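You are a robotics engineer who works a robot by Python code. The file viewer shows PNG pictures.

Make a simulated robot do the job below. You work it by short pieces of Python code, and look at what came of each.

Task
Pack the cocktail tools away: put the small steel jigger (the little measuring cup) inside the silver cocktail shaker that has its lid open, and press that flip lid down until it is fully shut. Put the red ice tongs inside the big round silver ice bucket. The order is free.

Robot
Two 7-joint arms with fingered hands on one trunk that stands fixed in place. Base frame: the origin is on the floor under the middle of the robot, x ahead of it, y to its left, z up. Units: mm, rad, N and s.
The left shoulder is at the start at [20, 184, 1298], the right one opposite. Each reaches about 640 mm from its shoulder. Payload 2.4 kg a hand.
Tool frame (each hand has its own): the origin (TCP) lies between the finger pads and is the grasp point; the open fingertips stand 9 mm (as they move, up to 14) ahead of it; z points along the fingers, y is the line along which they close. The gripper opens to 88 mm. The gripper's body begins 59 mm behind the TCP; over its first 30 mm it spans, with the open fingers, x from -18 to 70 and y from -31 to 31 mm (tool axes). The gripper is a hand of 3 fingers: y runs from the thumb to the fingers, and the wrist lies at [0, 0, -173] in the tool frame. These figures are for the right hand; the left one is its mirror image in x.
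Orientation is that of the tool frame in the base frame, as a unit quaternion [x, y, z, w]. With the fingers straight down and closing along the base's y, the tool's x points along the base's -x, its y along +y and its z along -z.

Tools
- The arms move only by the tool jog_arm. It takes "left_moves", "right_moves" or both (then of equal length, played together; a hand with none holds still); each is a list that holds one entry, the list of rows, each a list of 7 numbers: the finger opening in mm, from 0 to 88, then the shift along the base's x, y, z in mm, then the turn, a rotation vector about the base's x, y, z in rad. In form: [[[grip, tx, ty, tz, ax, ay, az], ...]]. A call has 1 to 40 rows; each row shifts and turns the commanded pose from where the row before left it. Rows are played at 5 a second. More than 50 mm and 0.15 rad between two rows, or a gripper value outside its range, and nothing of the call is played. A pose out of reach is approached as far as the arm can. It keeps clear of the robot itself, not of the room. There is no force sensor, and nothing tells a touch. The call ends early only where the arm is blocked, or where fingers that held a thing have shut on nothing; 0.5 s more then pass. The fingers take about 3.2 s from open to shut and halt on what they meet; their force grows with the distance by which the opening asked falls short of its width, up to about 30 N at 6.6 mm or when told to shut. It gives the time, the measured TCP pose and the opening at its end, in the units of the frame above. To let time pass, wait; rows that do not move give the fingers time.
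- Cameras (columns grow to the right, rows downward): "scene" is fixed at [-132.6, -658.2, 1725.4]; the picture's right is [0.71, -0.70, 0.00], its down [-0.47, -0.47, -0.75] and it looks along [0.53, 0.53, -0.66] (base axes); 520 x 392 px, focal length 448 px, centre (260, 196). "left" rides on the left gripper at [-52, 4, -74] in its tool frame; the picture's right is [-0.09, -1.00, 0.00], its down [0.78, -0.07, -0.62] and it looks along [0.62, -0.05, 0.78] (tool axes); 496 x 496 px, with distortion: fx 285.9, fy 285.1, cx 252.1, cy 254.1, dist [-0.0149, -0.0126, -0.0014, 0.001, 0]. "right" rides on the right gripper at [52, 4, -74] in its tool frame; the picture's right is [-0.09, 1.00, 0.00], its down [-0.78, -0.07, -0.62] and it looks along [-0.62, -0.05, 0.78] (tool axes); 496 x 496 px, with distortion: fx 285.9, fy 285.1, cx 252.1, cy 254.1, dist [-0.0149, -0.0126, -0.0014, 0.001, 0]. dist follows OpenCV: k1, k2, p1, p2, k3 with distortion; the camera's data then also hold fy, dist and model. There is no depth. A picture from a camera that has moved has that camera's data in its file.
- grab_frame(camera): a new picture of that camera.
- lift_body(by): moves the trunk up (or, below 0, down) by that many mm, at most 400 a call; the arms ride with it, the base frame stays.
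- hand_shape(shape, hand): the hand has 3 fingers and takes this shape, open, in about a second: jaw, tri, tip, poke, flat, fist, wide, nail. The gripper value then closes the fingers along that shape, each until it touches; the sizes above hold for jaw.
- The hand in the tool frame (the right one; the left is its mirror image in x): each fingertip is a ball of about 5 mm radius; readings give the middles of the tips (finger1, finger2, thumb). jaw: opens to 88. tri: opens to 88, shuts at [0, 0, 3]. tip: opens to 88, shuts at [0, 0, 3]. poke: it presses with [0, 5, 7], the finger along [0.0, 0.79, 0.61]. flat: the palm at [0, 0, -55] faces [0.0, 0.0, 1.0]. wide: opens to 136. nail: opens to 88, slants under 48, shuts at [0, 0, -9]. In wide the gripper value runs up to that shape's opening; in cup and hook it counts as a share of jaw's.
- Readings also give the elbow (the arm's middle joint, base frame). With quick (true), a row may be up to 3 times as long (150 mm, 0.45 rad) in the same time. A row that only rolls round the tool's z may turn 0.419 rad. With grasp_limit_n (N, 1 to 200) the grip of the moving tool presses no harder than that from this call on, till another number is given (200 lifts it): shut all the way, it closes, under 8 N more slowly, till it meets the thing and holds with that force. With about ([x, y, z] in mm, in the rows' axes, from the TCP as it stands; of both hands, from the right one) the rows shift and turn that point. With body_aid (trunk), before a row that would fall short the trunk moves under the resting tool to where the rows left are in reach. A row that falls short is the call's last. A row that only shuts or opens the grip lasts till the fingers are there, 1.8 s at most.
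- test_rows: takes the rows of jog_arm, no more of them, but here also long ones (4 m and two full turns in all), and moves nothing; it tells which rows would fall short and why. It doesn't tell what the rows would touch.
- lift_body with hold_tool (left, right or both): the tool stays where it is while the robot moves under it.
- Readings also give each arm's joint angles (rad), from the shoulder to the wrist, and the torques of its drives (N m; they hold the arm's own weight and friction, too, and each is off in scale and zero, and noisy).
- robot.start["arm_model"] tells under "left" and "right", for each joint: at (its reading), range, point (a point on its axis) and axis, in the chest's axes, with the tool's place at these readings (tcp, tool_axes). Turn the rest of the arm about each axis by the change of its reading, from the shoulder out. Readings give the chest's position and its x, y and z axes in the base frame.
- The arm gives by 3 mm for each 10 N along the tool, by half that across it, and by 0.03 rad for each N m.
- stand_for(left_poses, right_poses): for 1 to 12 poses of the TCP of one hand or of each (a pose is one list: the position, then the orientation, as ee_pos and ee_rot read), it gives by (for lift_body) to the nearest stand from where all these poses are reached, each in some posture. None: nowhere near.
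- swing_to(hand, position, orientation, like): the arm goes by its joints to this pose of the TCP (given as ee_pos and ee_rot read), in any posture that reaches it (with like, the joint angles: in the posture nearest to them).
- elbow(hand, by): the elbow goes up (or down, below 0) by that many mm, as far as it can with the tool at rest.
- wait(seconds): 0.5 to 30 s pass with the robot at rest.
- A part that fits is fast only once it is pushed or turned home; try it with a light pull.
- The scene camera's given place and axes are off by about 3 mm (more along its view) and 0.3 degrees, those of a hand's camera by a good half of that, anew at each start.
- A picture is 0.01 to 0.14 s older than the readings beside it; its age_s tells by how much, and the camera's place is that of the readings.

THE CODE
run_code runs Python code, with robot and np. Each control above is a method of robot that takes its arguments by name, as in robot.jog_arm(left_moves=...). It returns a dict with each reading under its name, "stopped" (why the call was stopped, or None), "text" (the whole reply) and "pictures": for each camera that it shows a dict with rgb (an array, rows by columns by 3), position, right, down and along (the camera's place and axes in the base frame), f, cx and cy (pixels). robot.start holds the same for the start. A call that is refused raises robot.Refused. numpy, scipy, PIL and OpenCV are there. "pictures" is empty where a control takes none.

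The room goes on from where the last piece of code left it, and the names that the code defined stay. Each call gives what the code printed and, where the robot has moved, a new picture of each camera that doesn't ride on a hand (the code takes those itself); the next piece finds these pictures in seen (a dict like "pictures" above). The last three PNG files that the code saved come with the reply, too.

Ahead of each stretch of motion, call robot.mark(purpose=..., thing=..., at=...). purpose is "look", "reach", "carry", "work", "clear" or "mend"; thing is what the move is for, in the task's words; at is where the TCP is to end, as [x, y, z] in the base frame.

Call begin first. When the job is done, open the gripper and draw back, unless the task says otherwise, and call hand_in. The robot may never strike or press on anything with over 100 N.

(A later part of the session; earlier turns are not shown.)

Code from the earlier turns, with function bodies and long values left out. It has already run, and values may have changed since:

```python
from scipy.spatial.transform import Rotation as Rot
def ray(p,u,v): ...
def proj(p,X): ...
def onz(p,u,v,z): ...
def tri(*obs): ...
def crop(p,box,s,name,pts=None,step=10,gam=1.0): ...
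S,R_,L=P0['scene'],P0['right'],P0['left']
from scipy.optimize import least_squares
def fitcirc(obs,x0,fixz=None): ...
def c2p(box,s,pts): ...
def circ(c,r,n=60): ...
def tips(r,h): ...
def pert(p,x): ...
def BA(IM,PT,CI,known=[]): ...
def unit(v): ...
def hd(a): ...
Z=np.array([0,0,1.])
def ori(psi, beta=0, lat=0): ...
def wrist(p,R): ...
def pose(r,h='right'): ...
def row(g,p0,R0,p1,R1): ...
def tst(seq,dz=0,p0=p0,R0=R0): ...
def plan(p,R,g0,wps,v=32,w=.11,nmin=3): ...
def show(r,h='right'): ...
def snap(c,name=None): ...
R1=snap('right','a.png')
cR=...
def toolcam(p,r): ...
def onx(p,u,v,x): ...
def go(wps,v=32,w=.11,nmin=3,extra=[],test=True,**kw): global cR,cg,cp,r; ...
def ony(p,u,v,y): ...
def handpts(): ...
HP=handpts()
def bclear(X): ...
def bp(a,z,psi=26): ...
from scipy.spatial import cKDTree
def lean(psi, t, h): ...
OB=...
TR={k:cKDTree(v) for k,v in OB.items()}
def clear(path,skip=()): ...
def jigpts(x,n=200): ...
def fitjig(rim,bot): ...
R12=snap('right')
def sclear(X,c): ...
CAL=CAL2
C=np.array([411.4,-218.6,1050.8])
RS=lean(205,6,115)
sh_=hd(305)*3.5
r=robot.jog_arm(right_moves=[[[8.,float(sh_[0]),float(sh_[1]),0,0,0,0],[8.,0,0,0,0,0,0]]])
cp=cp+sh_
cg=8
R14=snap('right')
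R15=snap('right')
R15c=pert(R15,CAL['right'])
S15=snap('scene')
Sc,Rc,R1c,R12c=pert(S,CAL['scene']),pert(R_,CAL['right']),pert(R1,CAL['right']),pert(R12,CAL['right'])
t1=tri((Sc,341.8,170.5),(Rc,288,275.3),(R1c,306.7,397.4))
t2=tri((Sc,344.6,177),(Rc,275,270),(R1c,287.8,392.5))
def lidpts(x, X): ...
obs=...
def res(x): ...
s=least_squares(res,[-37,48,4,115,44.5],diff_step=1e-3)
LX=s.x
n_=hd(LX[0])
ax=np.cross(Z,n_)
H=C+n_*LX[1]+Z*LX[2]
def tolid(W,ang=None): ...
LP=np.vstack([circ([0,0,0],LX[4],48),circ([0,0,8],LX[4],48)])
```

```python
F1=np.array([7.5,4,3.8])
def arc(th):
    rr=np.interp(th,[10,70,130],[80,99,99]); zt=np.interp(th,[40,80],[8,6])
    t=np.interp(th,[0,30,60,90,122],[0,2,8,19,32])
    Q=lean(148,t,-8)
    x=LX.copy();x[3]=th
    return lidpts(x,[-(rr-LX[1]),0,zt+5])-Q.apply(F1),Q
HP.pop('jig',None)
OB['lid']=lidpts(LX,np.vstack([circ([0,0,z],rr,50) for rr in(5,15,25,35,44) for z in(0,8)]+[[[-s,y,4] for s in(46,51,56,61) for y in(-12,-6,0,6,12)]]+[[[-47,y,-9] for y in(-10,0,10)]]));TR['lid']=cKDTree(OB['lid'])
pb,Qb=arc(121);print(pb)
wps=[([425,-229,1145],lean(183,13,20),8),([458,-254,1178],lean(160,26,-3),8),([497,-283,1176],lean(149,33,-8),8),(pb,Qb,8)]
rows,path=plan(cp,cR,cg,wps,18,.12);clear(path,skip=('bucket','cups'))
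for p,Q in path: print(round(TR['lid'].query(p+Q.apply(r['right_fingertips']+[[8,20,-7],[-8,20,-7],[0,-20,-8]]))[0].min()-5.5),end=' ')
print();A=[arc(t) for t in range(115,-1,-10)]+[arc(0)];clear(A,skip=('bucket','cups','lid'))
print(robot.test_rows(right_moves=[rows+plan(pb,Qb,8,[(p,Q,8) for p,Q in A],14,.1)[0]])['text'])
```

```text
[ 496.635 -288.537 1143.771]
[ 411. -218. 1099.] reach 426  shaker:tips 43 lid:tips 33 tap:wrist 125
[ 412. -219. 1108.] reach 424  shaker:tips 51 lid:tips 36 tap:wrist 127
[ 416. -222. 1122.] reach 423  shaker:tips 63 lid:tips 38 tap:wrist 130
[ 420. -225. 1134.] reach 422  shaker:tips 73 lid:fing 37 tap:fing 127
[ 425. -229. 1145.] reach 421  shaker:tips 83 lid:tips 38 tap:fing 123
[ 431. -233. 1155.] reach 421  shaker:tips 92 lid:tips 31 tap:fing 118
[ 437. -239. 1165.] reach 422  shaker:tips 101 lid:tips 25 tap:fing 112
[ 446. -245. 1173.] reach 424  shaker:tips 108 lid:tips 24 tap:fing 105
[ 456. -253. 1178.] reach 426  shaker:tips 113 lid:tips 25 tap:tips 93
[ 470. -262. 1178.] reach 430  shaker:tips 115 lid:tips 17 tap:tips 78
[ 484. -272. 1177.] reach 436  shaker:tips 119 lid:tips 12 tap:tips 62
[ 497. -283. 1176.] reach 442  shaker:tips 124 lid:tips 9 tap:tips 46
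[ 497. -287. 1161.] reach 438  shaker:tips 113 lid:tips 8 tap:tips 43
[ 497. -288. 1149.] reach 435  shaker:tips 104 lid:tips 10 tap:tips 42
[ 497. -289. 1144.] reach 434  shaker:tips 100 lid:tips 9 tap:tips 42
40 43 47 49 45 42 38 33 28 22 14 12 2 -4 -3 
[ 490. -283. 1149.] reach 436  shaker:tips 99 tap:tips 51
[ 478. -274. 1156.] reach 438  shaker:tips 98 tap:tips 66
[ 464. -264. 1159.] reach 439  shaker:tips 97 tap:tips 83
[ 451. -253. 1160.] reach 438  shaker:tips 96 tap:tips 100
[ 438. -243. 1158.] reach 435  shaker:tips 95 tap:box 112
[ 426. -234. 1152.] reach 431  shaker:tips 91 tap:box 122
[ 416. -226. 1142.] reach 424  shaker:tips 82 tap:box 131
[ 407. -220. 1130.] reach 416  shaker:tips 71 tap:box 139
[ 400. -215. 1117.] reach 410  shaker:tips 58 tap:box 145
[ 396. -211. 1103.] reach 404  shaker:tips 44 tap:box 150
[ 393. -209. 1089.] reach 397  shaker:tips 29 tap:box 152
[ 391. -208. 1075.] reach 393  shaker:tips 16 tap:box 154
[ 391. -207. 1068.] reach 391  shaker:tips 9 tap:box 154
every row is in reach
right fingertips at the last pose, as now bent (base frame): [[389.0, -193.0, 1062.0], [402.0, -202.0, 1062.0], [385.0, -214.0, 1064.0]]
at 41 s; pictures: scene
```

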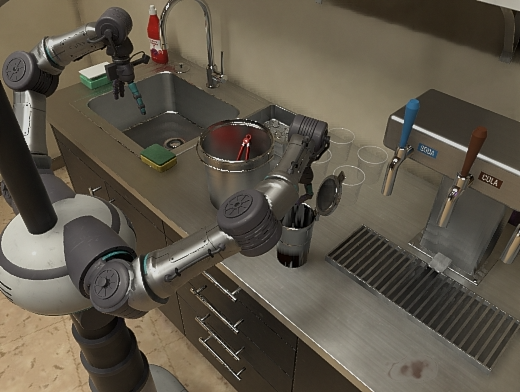

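```python
def arc(th):
    rr=np.interp(th,[10,70,130],[78,100,100]); zt=np.interp(th,[40,80],[8,6])
    t=np.interp(th,[0,30,60,90,116,130],[0,1,6,17,27,32])
    Q=lean(148,t,-8)
    x=LX.copy();x[3]=th
    return lidpts(x,[-(rr-LX[1]),0,zt+5])-Q.apply(F1),Q
pb,Qb=arc(128);pb=pb+[1,-1,4];print(pb)
wps=[([425,-229,1145],lean(183,12,20),8),([460,-256,1177],lean(161,24,-3),8),([500,-288,1174],lean(150,33,-8),8),([509,-297,1155],Qb,8),(pb,Qb,8)]
rows,path=plan(cp,cR,cg,wps,18,.12);clear(path[-6:],skip=('bucket','cups'))
ds=[round(TR['lid'].query(p+Q.apply(r['right_fingertips']+[[10,20,-7],[-8,20,-7],[0,-20,-8],[10,27,-30]]))[0].min()-5.5) for p,Q in path];print(ds)
if min(ds)>=6:
    robot.mark(purpose="reach",thing="flip lid of the cocktail shaker",at=list(map(float,pb)))
    go(wps,18,.12)
    R16=snap('right');R16c=pert(R16,CAL['right']);crop(R16c,(0,0,496,496),2,'a.png',lidpts(LX,LP),gam=.8,step=20)
    S16=snap('scene');crop(S16,(250,120,390,280),6,'b.png',gam=.7)
```

```text
[ 505.798 -295.655 1141.111]
[ 477. -269. 1177.] reach 436  shaker:tips 117 lid:tips 15 tap:tips 68
[ 490. -280. 1176.] reach 440  shaker:tips 121 lid:tips 8 tap:tips 52
[ 503. -291. 1172.] reach 448  shaker:tips 126 lid:tips 14 tap:tips 36
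[ 509. -297. 1158.] reach 452  shaker:tips 119 lid:tips 20 tap:tips 28
[ 508. -297. 1146.] reach 447  shaker:tips 111 lid:fing 14 tap:tips 29
[ 506. -296. 1141.] reach 443  shaker:tips 105 lid:fing 11 tap:tips 31
[40, 43, 47, 49, 44, 41, 35, 29, 23, 16, 11, 13, 10, 7, 8]
t 44.9 stopped None pos [506.6, -293.3, 1140.5] w 8.2 chest z 1117.0
 q [2.196, 0.565, 0.997, 0.827, -1.218, -1.251, -0.841] tau [7.68, -1.15, 1.67, -0.99, -0.07, 0.15, 0.06] elbow [202.6, -296.5, 1229.6] tips [[7.1, 9.5, 3.8], [-8.3, 9.6, 4.0], [0.6, -10.1, 1.3]]
 n 15 err [ 0.802  2.355 -0.611] [ 0.    -0.     0.003]
at 45 s; pictures: scene, a.png, b.png
```

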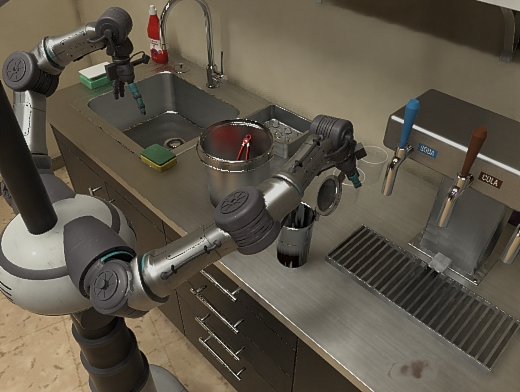

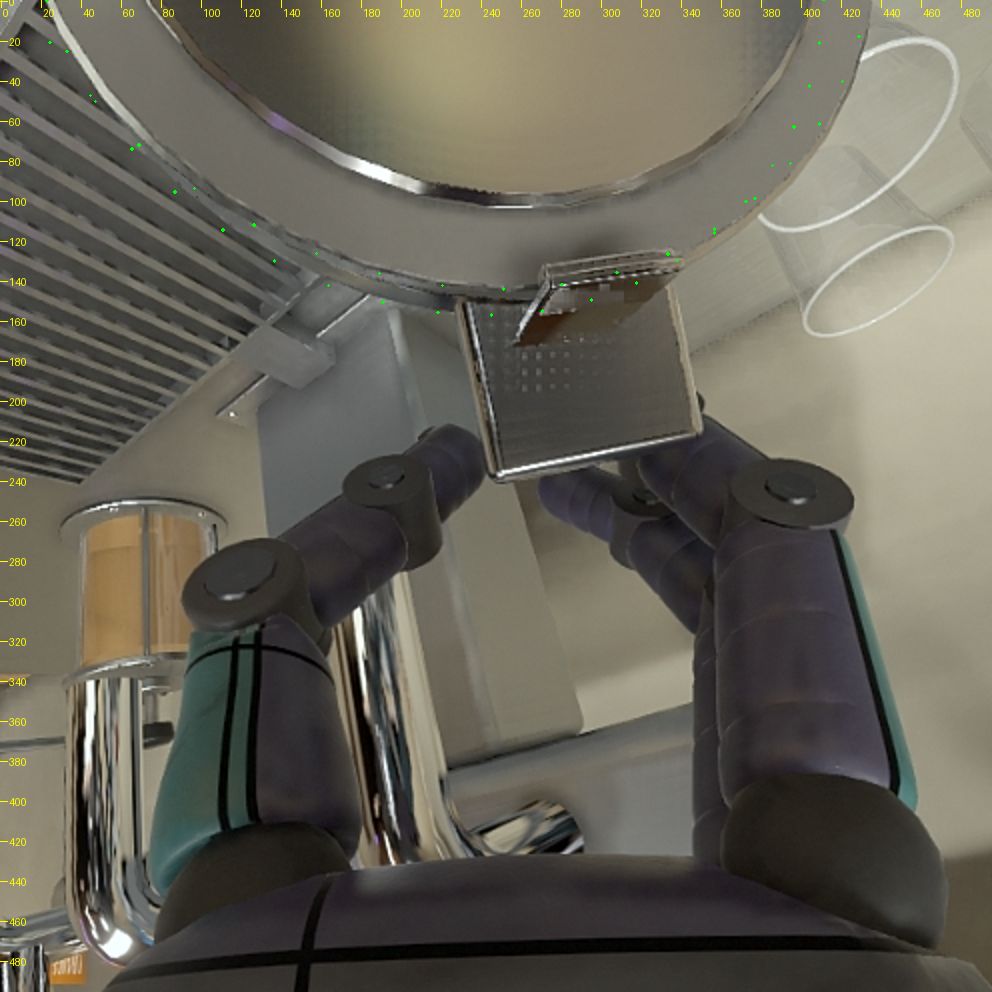

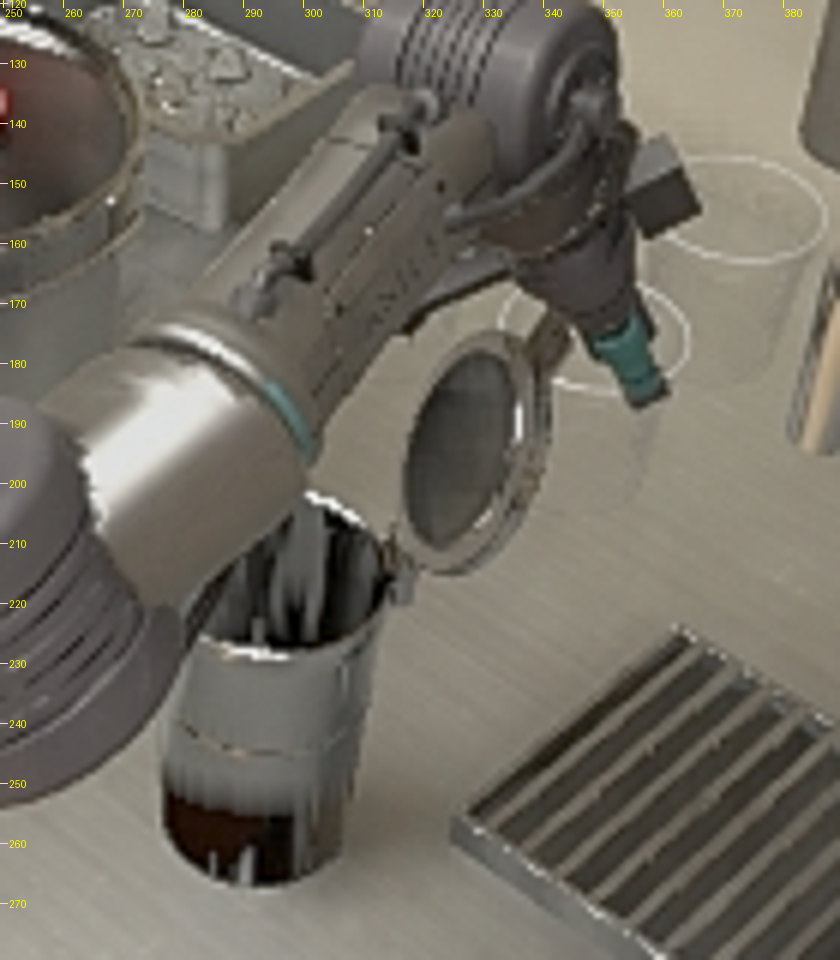

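```python
off=np.array([0,1.,-.5])
robot.mark(purpose="work",thing="flip lid of the cocktail shaker",at=list(map(float,arc(0)[0])))
go([(arc(t)[0]-off,arc(t)[1],8) for t in(120,110,102)],10,.08)
def look(name=''):
    global Rn,Sn
    Rn=pert(snap('right'),CAL['right']);Sn=pert(snap('scene'),CAL['scene'])
    crop(Rn,(0,0,496,496),2,'a.png',circ(C,43.2),gam=.8,step=20)
    crop(Sn,(240,130,370,280),7,'b.png',np.vstack([circ(C,43.2,30),circ([C[0],C[1],914],37.5,30)]),gam=.7)
look()
```

```text
t 46.6 stopped None pos [474.4, -271.4, 1157.6] w 9.1 chest z 1117.0
 q [2.246, 0.494, 0.997, 0.764, -1.129, -1.491, -0.848] tau [7.36, -0.97, 1.59, -0.91, 0.03, -0.01, 0.05] elbow [202.9, -278.2, 1244.1] tips [[7.7, 9.3, 2.6], [-8.3, 9.6, 4.0], [0.6, -10.1, 1.3]]
 n 7 err [ 0.348  0.554 -0.906] [-0.    -0.001 -0.001]
at 47 s; pictures: scene, a.png, b.png
```

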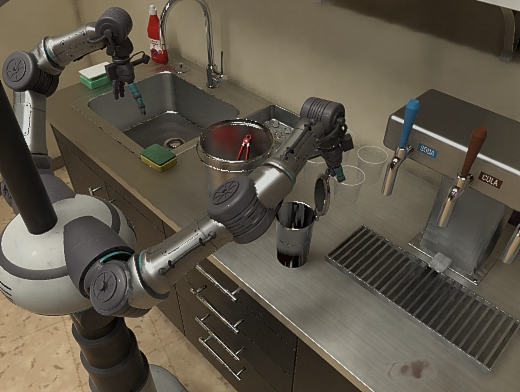

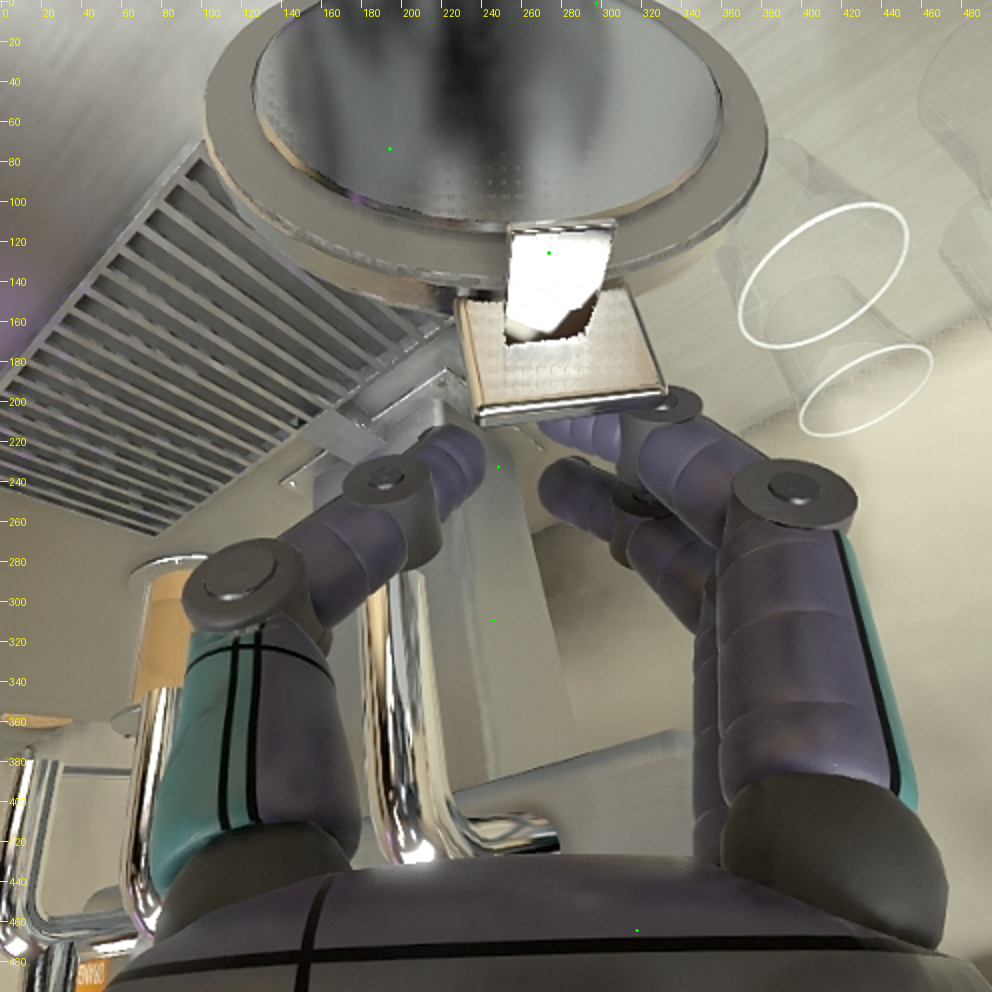

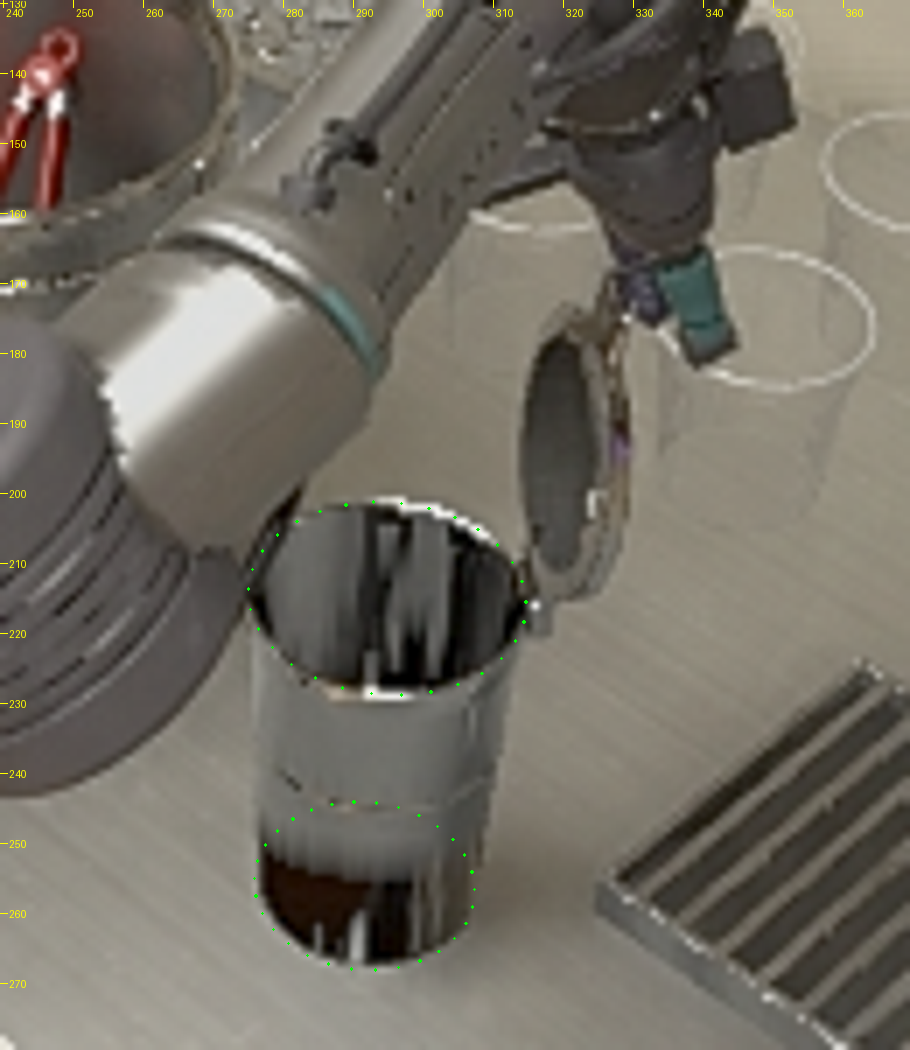

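```python
def arc(th,rr=100,zt=6):
    t=np.interp(th,[0,30,60,90,116,130],[0,1,6,17,27,32])
    Q=lean(148,t,-8)
    x=LX.copy();x[3]=th
    return lidpts(x,[-(rr-LX[1]),0,zt+5])-Q.apply(F1),Q
go([(arc(t)[0]-off,arc(t)[1],8) for t in(92,82,72,60)],13,.08)
look()
```

```text
t 48.4 stopped None pos [416.4, -230.3, 1148.5] w 9.1 chest z 1117.3
 q [2.285, 0.51, 1.063, 0.96, -1.056, -1.737, -0.66] tau [7.02, -1.05, 2.2, -1.41, 0.07, -0.02, 0.01] elbow [193.7, -283.6, 1251.2] tips [[7.7, 9.3, 2.6], [-8.3, 9.6, 4.0], [0.6, -10.1, 1.3]]
 n 8 err [-1.874 -1.096 -1.803] [-0.003 -0.002  0.002]
at 48 s; pictures: scene, a.png, b.png
```

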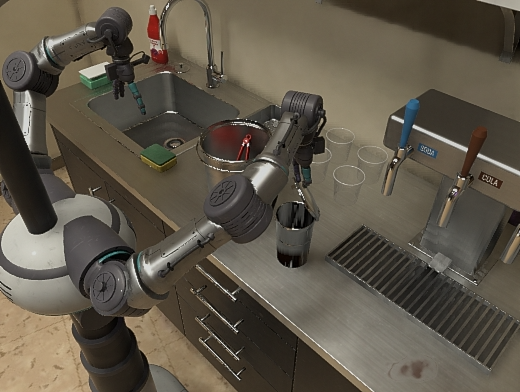

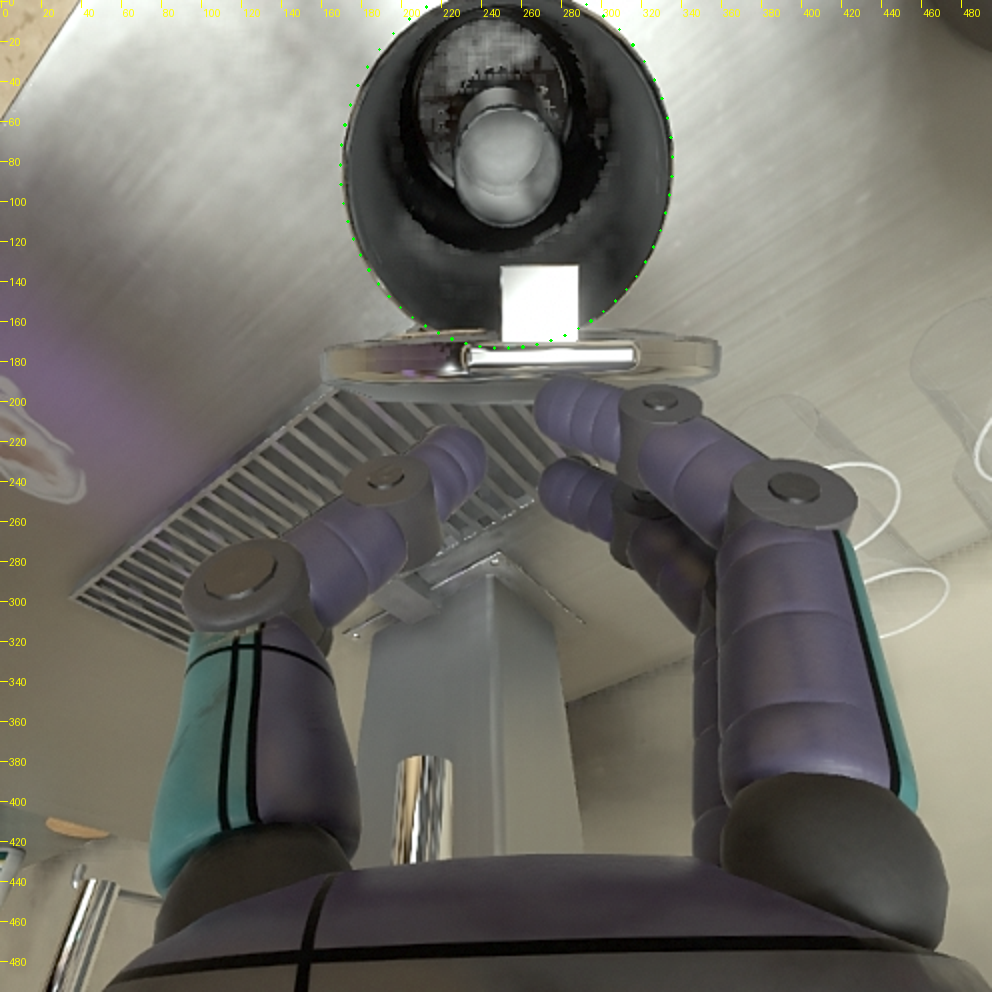

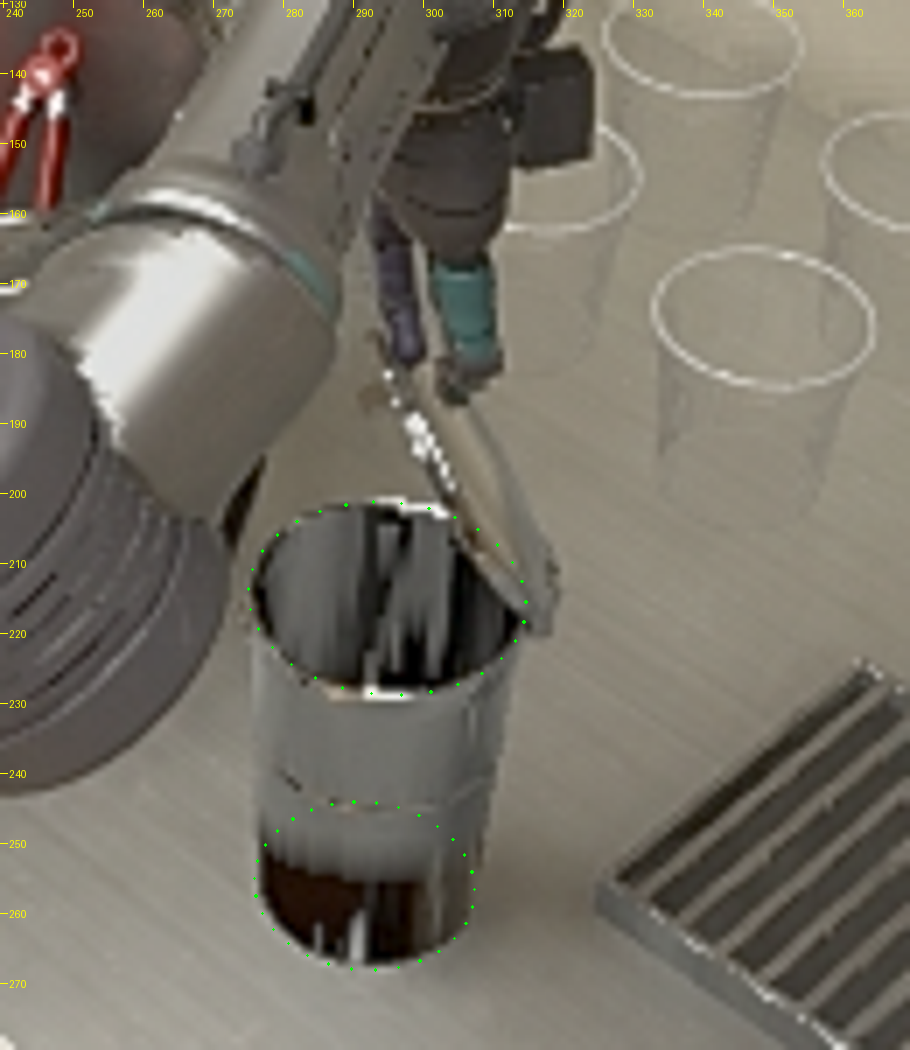

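```python
off=np.array([-1,0,-1.])
def arc2(th,rr,zt):
    Q=lean(148,np.interp(th,[0,40,60],[3,3,6]),-20)
    x=LX.copy();x[3]=th
    return lidpts(x,[-(rr-LX[1]),0,zt+5])-Q.apply([7.5,2,3]),Q
wps=[(arc2(*a)[0]-off,arc2(*a)[1],g_) for a,g_ in [((57,91,10),5),((48,84,10),2),((35,83,10),0),((22,83,10),0),((10,83,10.5),0),((0,83,11),0)]]
robot.mark(purpose="work",thing="flip lid of the cocktail shaker",at=list(map(float,wps[-1][0])))
go(wps,10,.08,grasp_limit_n=30)
look()
```

```text
t 51.1 stopped None pos [389.6, -204.2, 1068.9] w 0.0 chest z 1117.3
 q [2.26, 0.644, 0.988, 1.435, -1.07, -1.504, -0.394] tau [6.23, -0.99, 2.63, -1.2, 0.03, -0.03, 0.01] elbow [187.8, -313.5, 1235.8] tips [[7.6, -3.0, 0.2], [-8.4, -3.3, 1.1], [0.4, 5.5, -1.2]]
 n 12 err [-0.574 -0.565 -2.258] [-0.     0.     0.005]
at 52 s; pictures: scene, a.png, b.png
```

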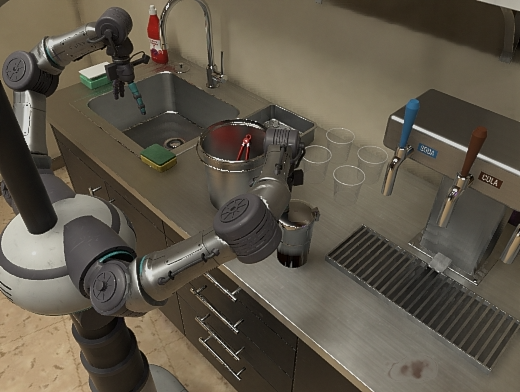

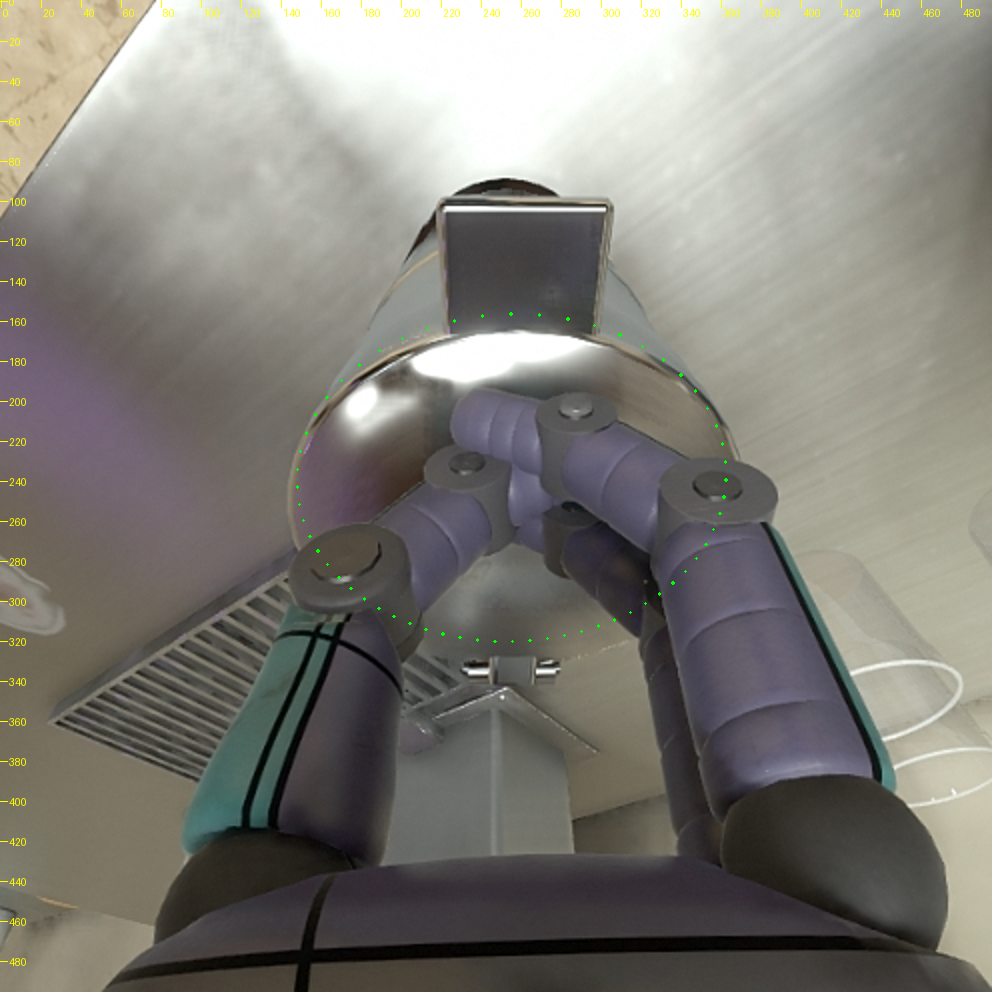

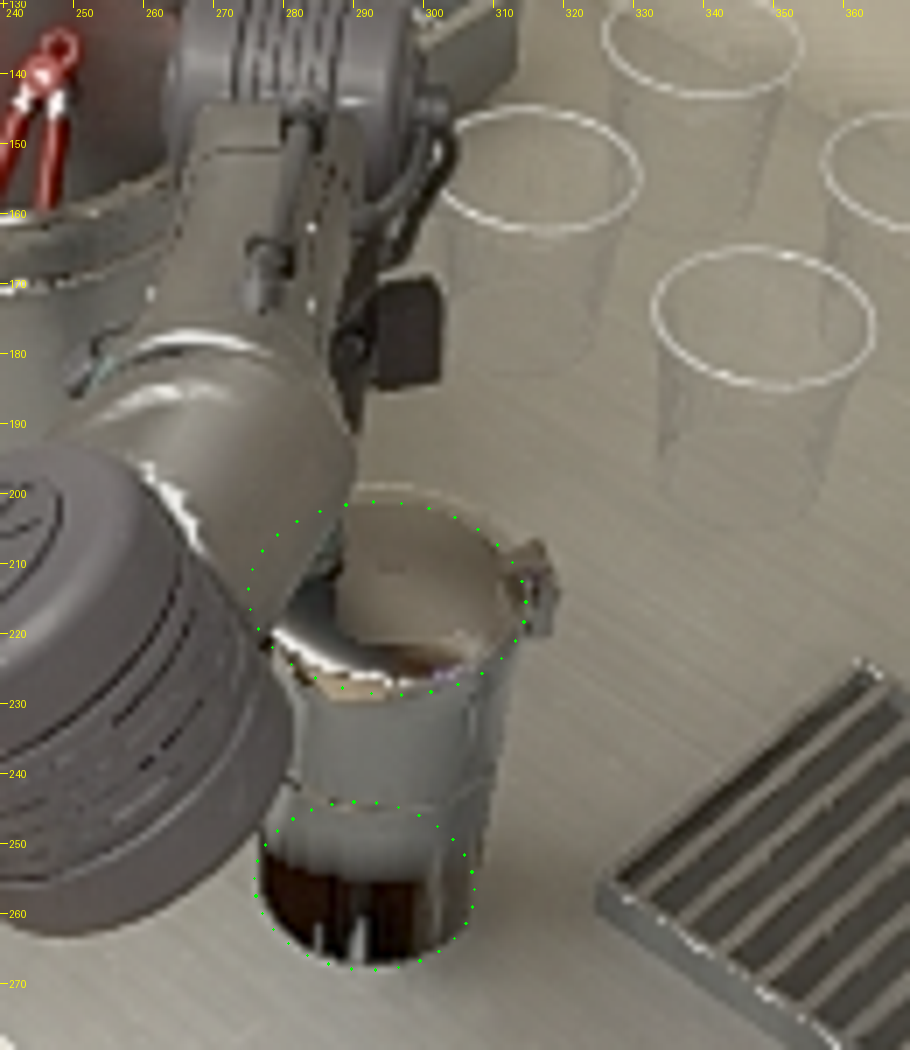

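```python
Ra,Sa,ra=Rn,Sn,r
def lidover(p,box,s,name,angs=(0,)):
    pts=[]
    for a in angs:
        x=LX.copy();x[3]=a
        pts.append(lidpts(x,np.vstack([circ([0,0,6],44,60),[[-60.7,y,3] for y in(-12,-6,0,6,12)]])))
    crop(p,box,s,name,np.vstack(pts),step=20)
robot.mark(purpose="work",thing="flip lid of the cocktail shaker",at=[float(cp[0]),float(cp[1]),1066.])
go([(cp-Z*8,cR,0)],2.5,.08,extra=[0])
Rb=pert(snap('right'),CAL['right']);Sb=pert(snap('scene'),CAL['scene']);rb=r
lidover(Ra,(130,70,390,360),3,'a.png');lidover(Rb,(130,70,390,360),3,'b.png')
crop(Sb,(260,180,335,275),9,'c.png',gam=.7)
```

```text
t 53.9 stopped None pos [389.0, -201.3, 1065.3] w 0.0 chest z 1117.4
 q [2.257, 0.642, 0.983, 1.447, -1.073, -1.489, -0.384] tau [2.39, -0.85, -0.01, -0.19, -0.08, -0.25, 0.05] elbow [187.5, -310.0, 1235.3] tips [[8.7, -7.2, -1.9], [-7.7, -6.6, -2.0], [0.0, 5.8, -2.8]]
 n 7 err [-1.174  2.335  2.142] [-0.001 -0.004  0.003]
at 54 s; pictures: scene, a.png, b.png, c.png
```

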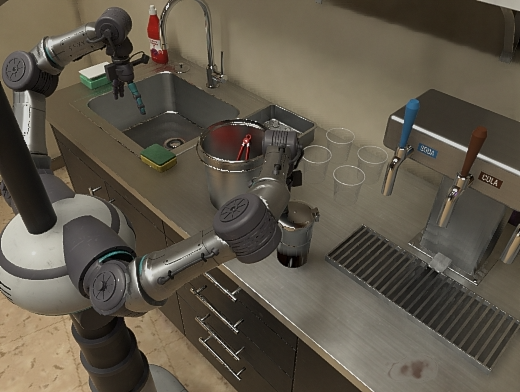

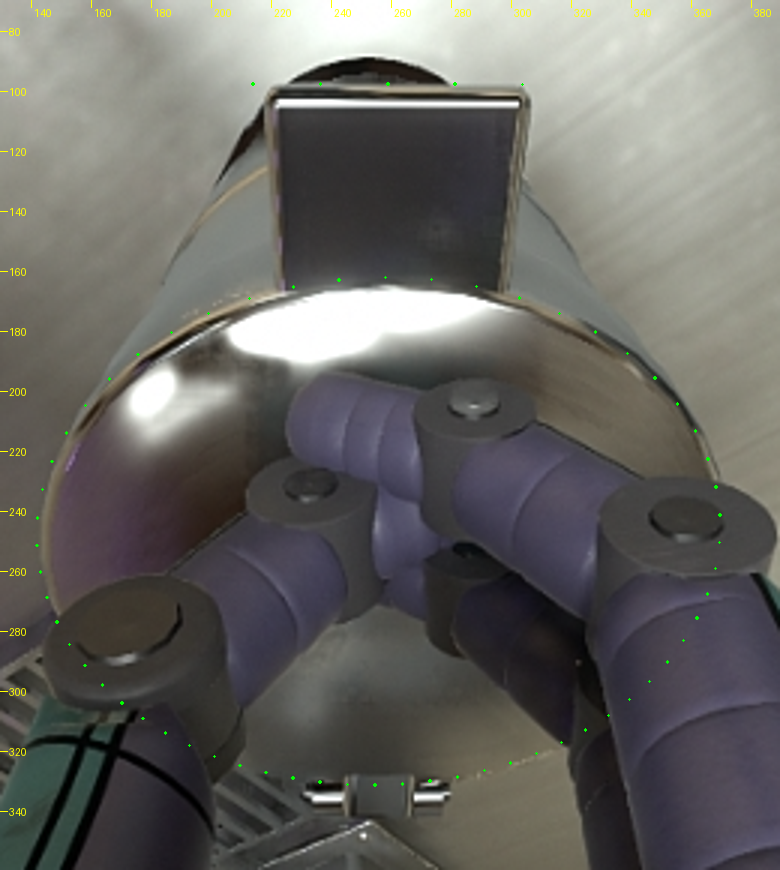

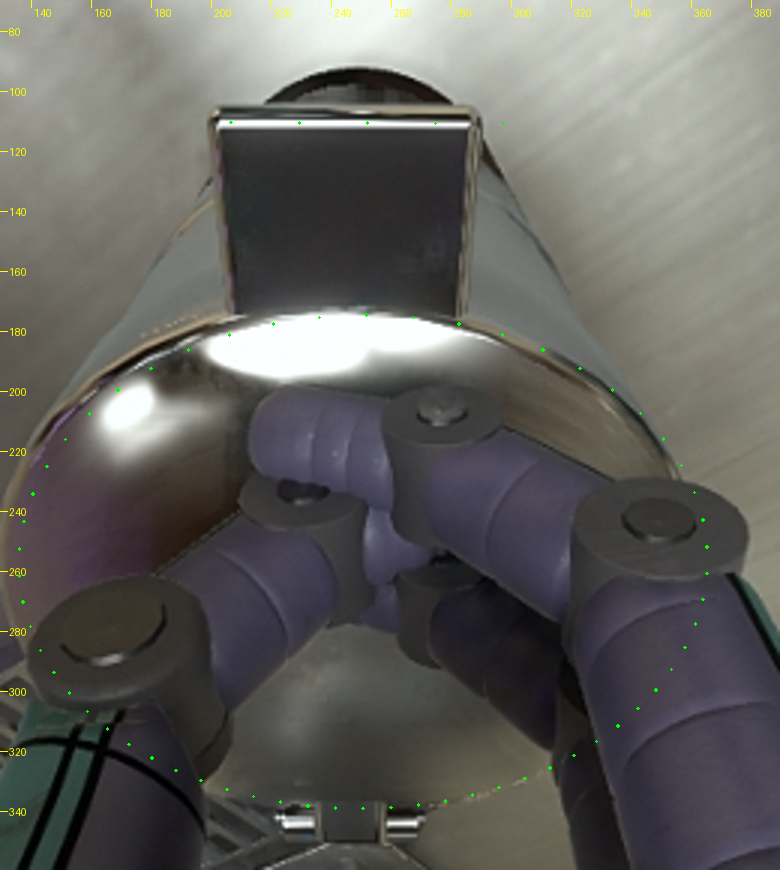

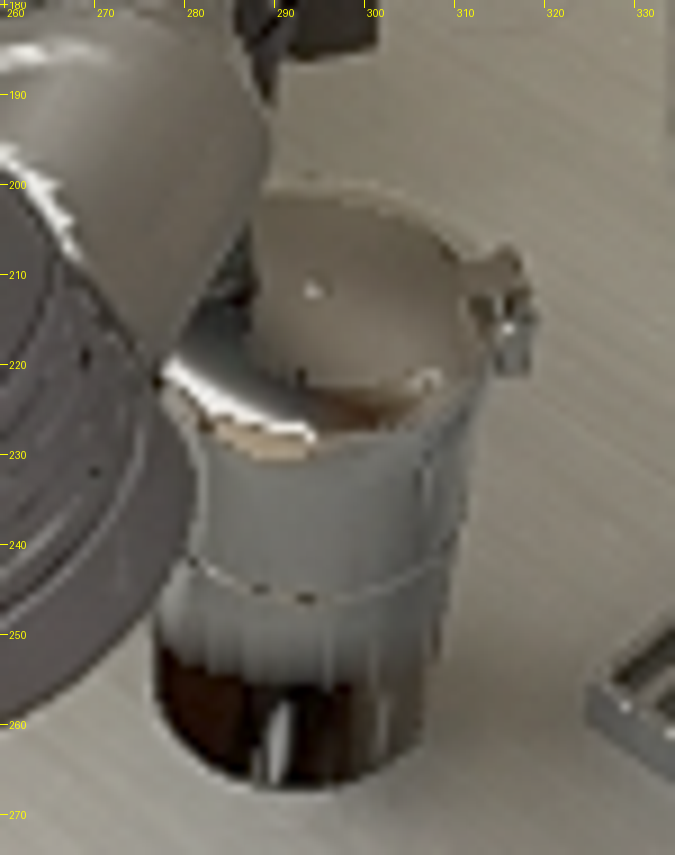

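```python
crop(R16c,(215,110,375,255),6,'a.png');crop(Ra,(200,85,325,180),8,'b.png')
# tab width from the close open view: rays onto the tab's plane
nl=lidpts(LX,[0,0,1])-lidpts(LX,[0,0,0]);tabc=(t1[0]+t2[0])/2
def onpl(p,u,v,X0,nn): o,d=ray(p,u,v); return o+d*((X0-o)@nn)/(d@nn)
for uv in [(243,236),(352,215),(228,152),(337,136)]: print(tolid(onpl(R16c,*uv,tabc,nl)))
for a in [-2,0,2,4]:
    x=LX.copy();x[3]=a;nn=lidpts(x,[0,0,1])-lidpts(x,[0,0,0]);X0=lidpts(x,[0,0,3])
    q=[tolid(onpl(Ra,*uv,X0,nn),a) for uv in[(217.5,103),(306.3,103)]];print(a,q,q[1][1]-q[0][1])
crop(Sa,(260,180,335,275),9,'c.png',gam=.7)
```

```text
[-60.346 -10.323   2.922]
[-60.446  13.587   2.922]
[-43.566  -9.969   2.922]
[-43.543  13.398   2.922]
-2 [array([-58.588, -11.491,   3.   ]), array([-58.641,  13.603,   3.   ])] 25.09374076193592
0 [array([-59.331, -11.135,   3.   ]), array([-59.383,  12.898,   3.   ])] 24.032734865296337
2 [array([-60.22 , -10.773,   3.   ]), array([-60.27 ,  12.182,   3.   ])] 22.95487758216416
4 [array([-61.261, -10.405,   3.   ]), array([-61.309,  11.452,   3.   ])] 21.85704902612649
at 54 s; pictures: a.png, b.png, c.png
```

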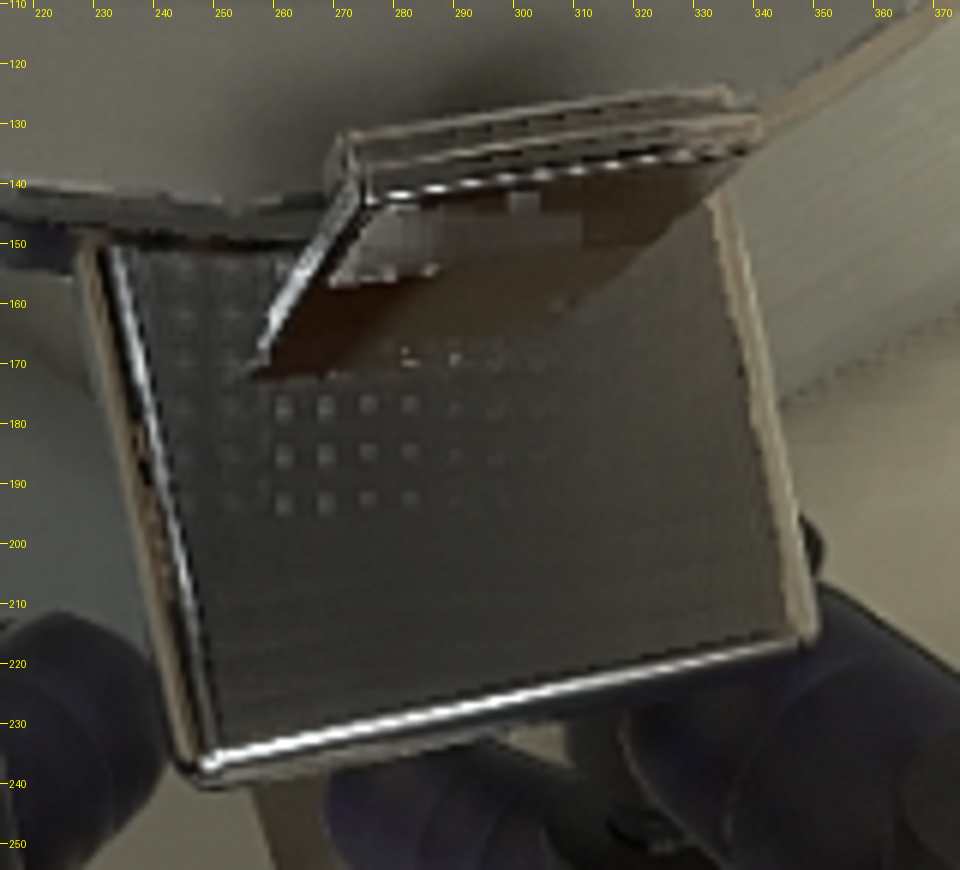

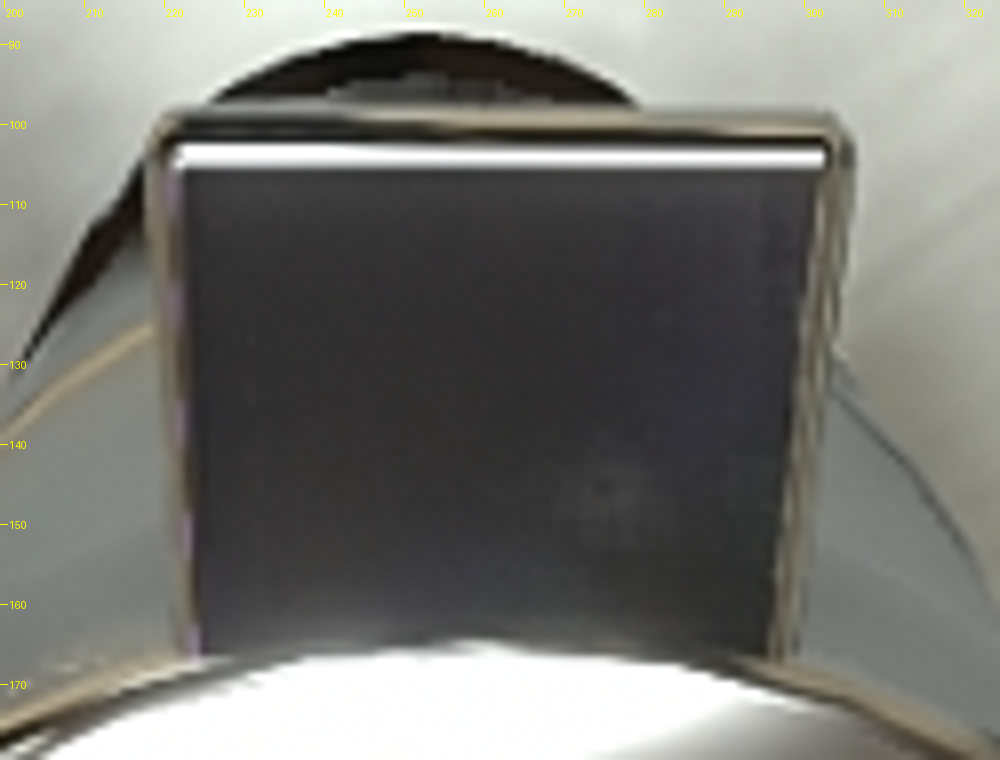

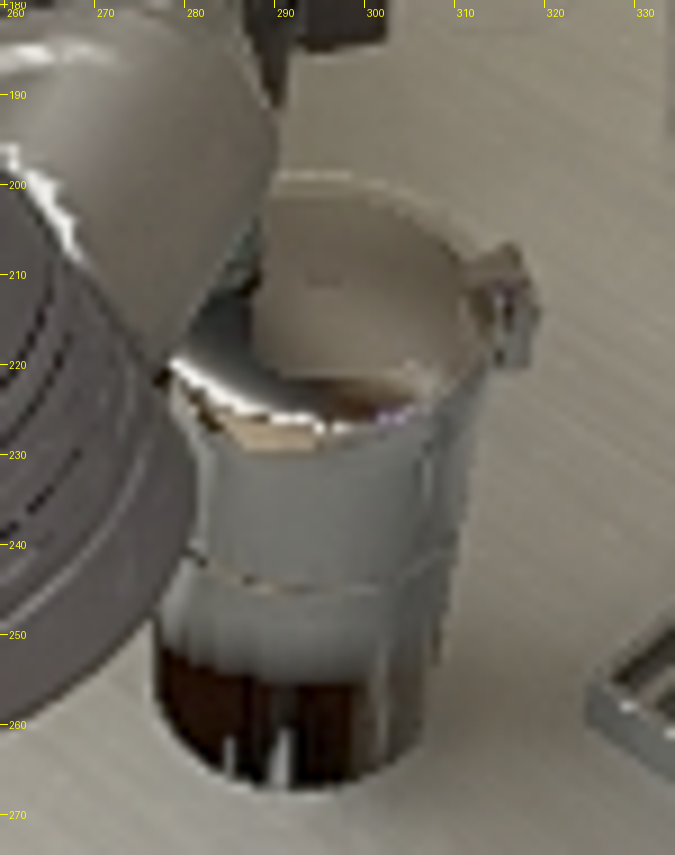

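```python
end=np.array([300,-165,1100.])
robot.mark(purpose="clear",thing="flip lid of the cocktail shaker",at=list(map(float,end)))
wps=[(cp+Z*22,cR,0),([362,-191,1100],lean(149,9,-25),30),(end,lean(152,20,-28),88)]
go(wps,11,.08)
Rn=pert(snap('right'),CAL['right']);Sn=pert(snap('scene'),CAL['scene'])
crop(Rn,(0,0,496,496),2,'a.png',step=50)
crop(Sn,(255,180,335,275),10,'b.png',gam=.7)
u0,v0=proj(Rn,C)[0].astype(int);crop(Rn,(u0-85,v0-75,u0+85,v0+60),6,'c.png',gam=.8)
```

```text
t 58.7 stopped None pos [299.4, -164.9, 1097.9] w 33.9 chest z 1117.8
 q [2.578, 0.737, 1.045, 2.107, -1.203, -1.463, 0.08] tau [3.89, -1.41, 2.23, -1.74, -0.05, -0.04, 0.0] elbow [132.5, -328.7, 1272.1] tips [[8.4, 21.7, 3.1], [-8.5, 21.9, 3.9], [0.1, -23.8, 2.7]]
 n 21 err [-0.6  0.1 -2.1] [0.    0.003 0.002]
at 59 s; pictures: scene, a.png, b.png, c.png
```

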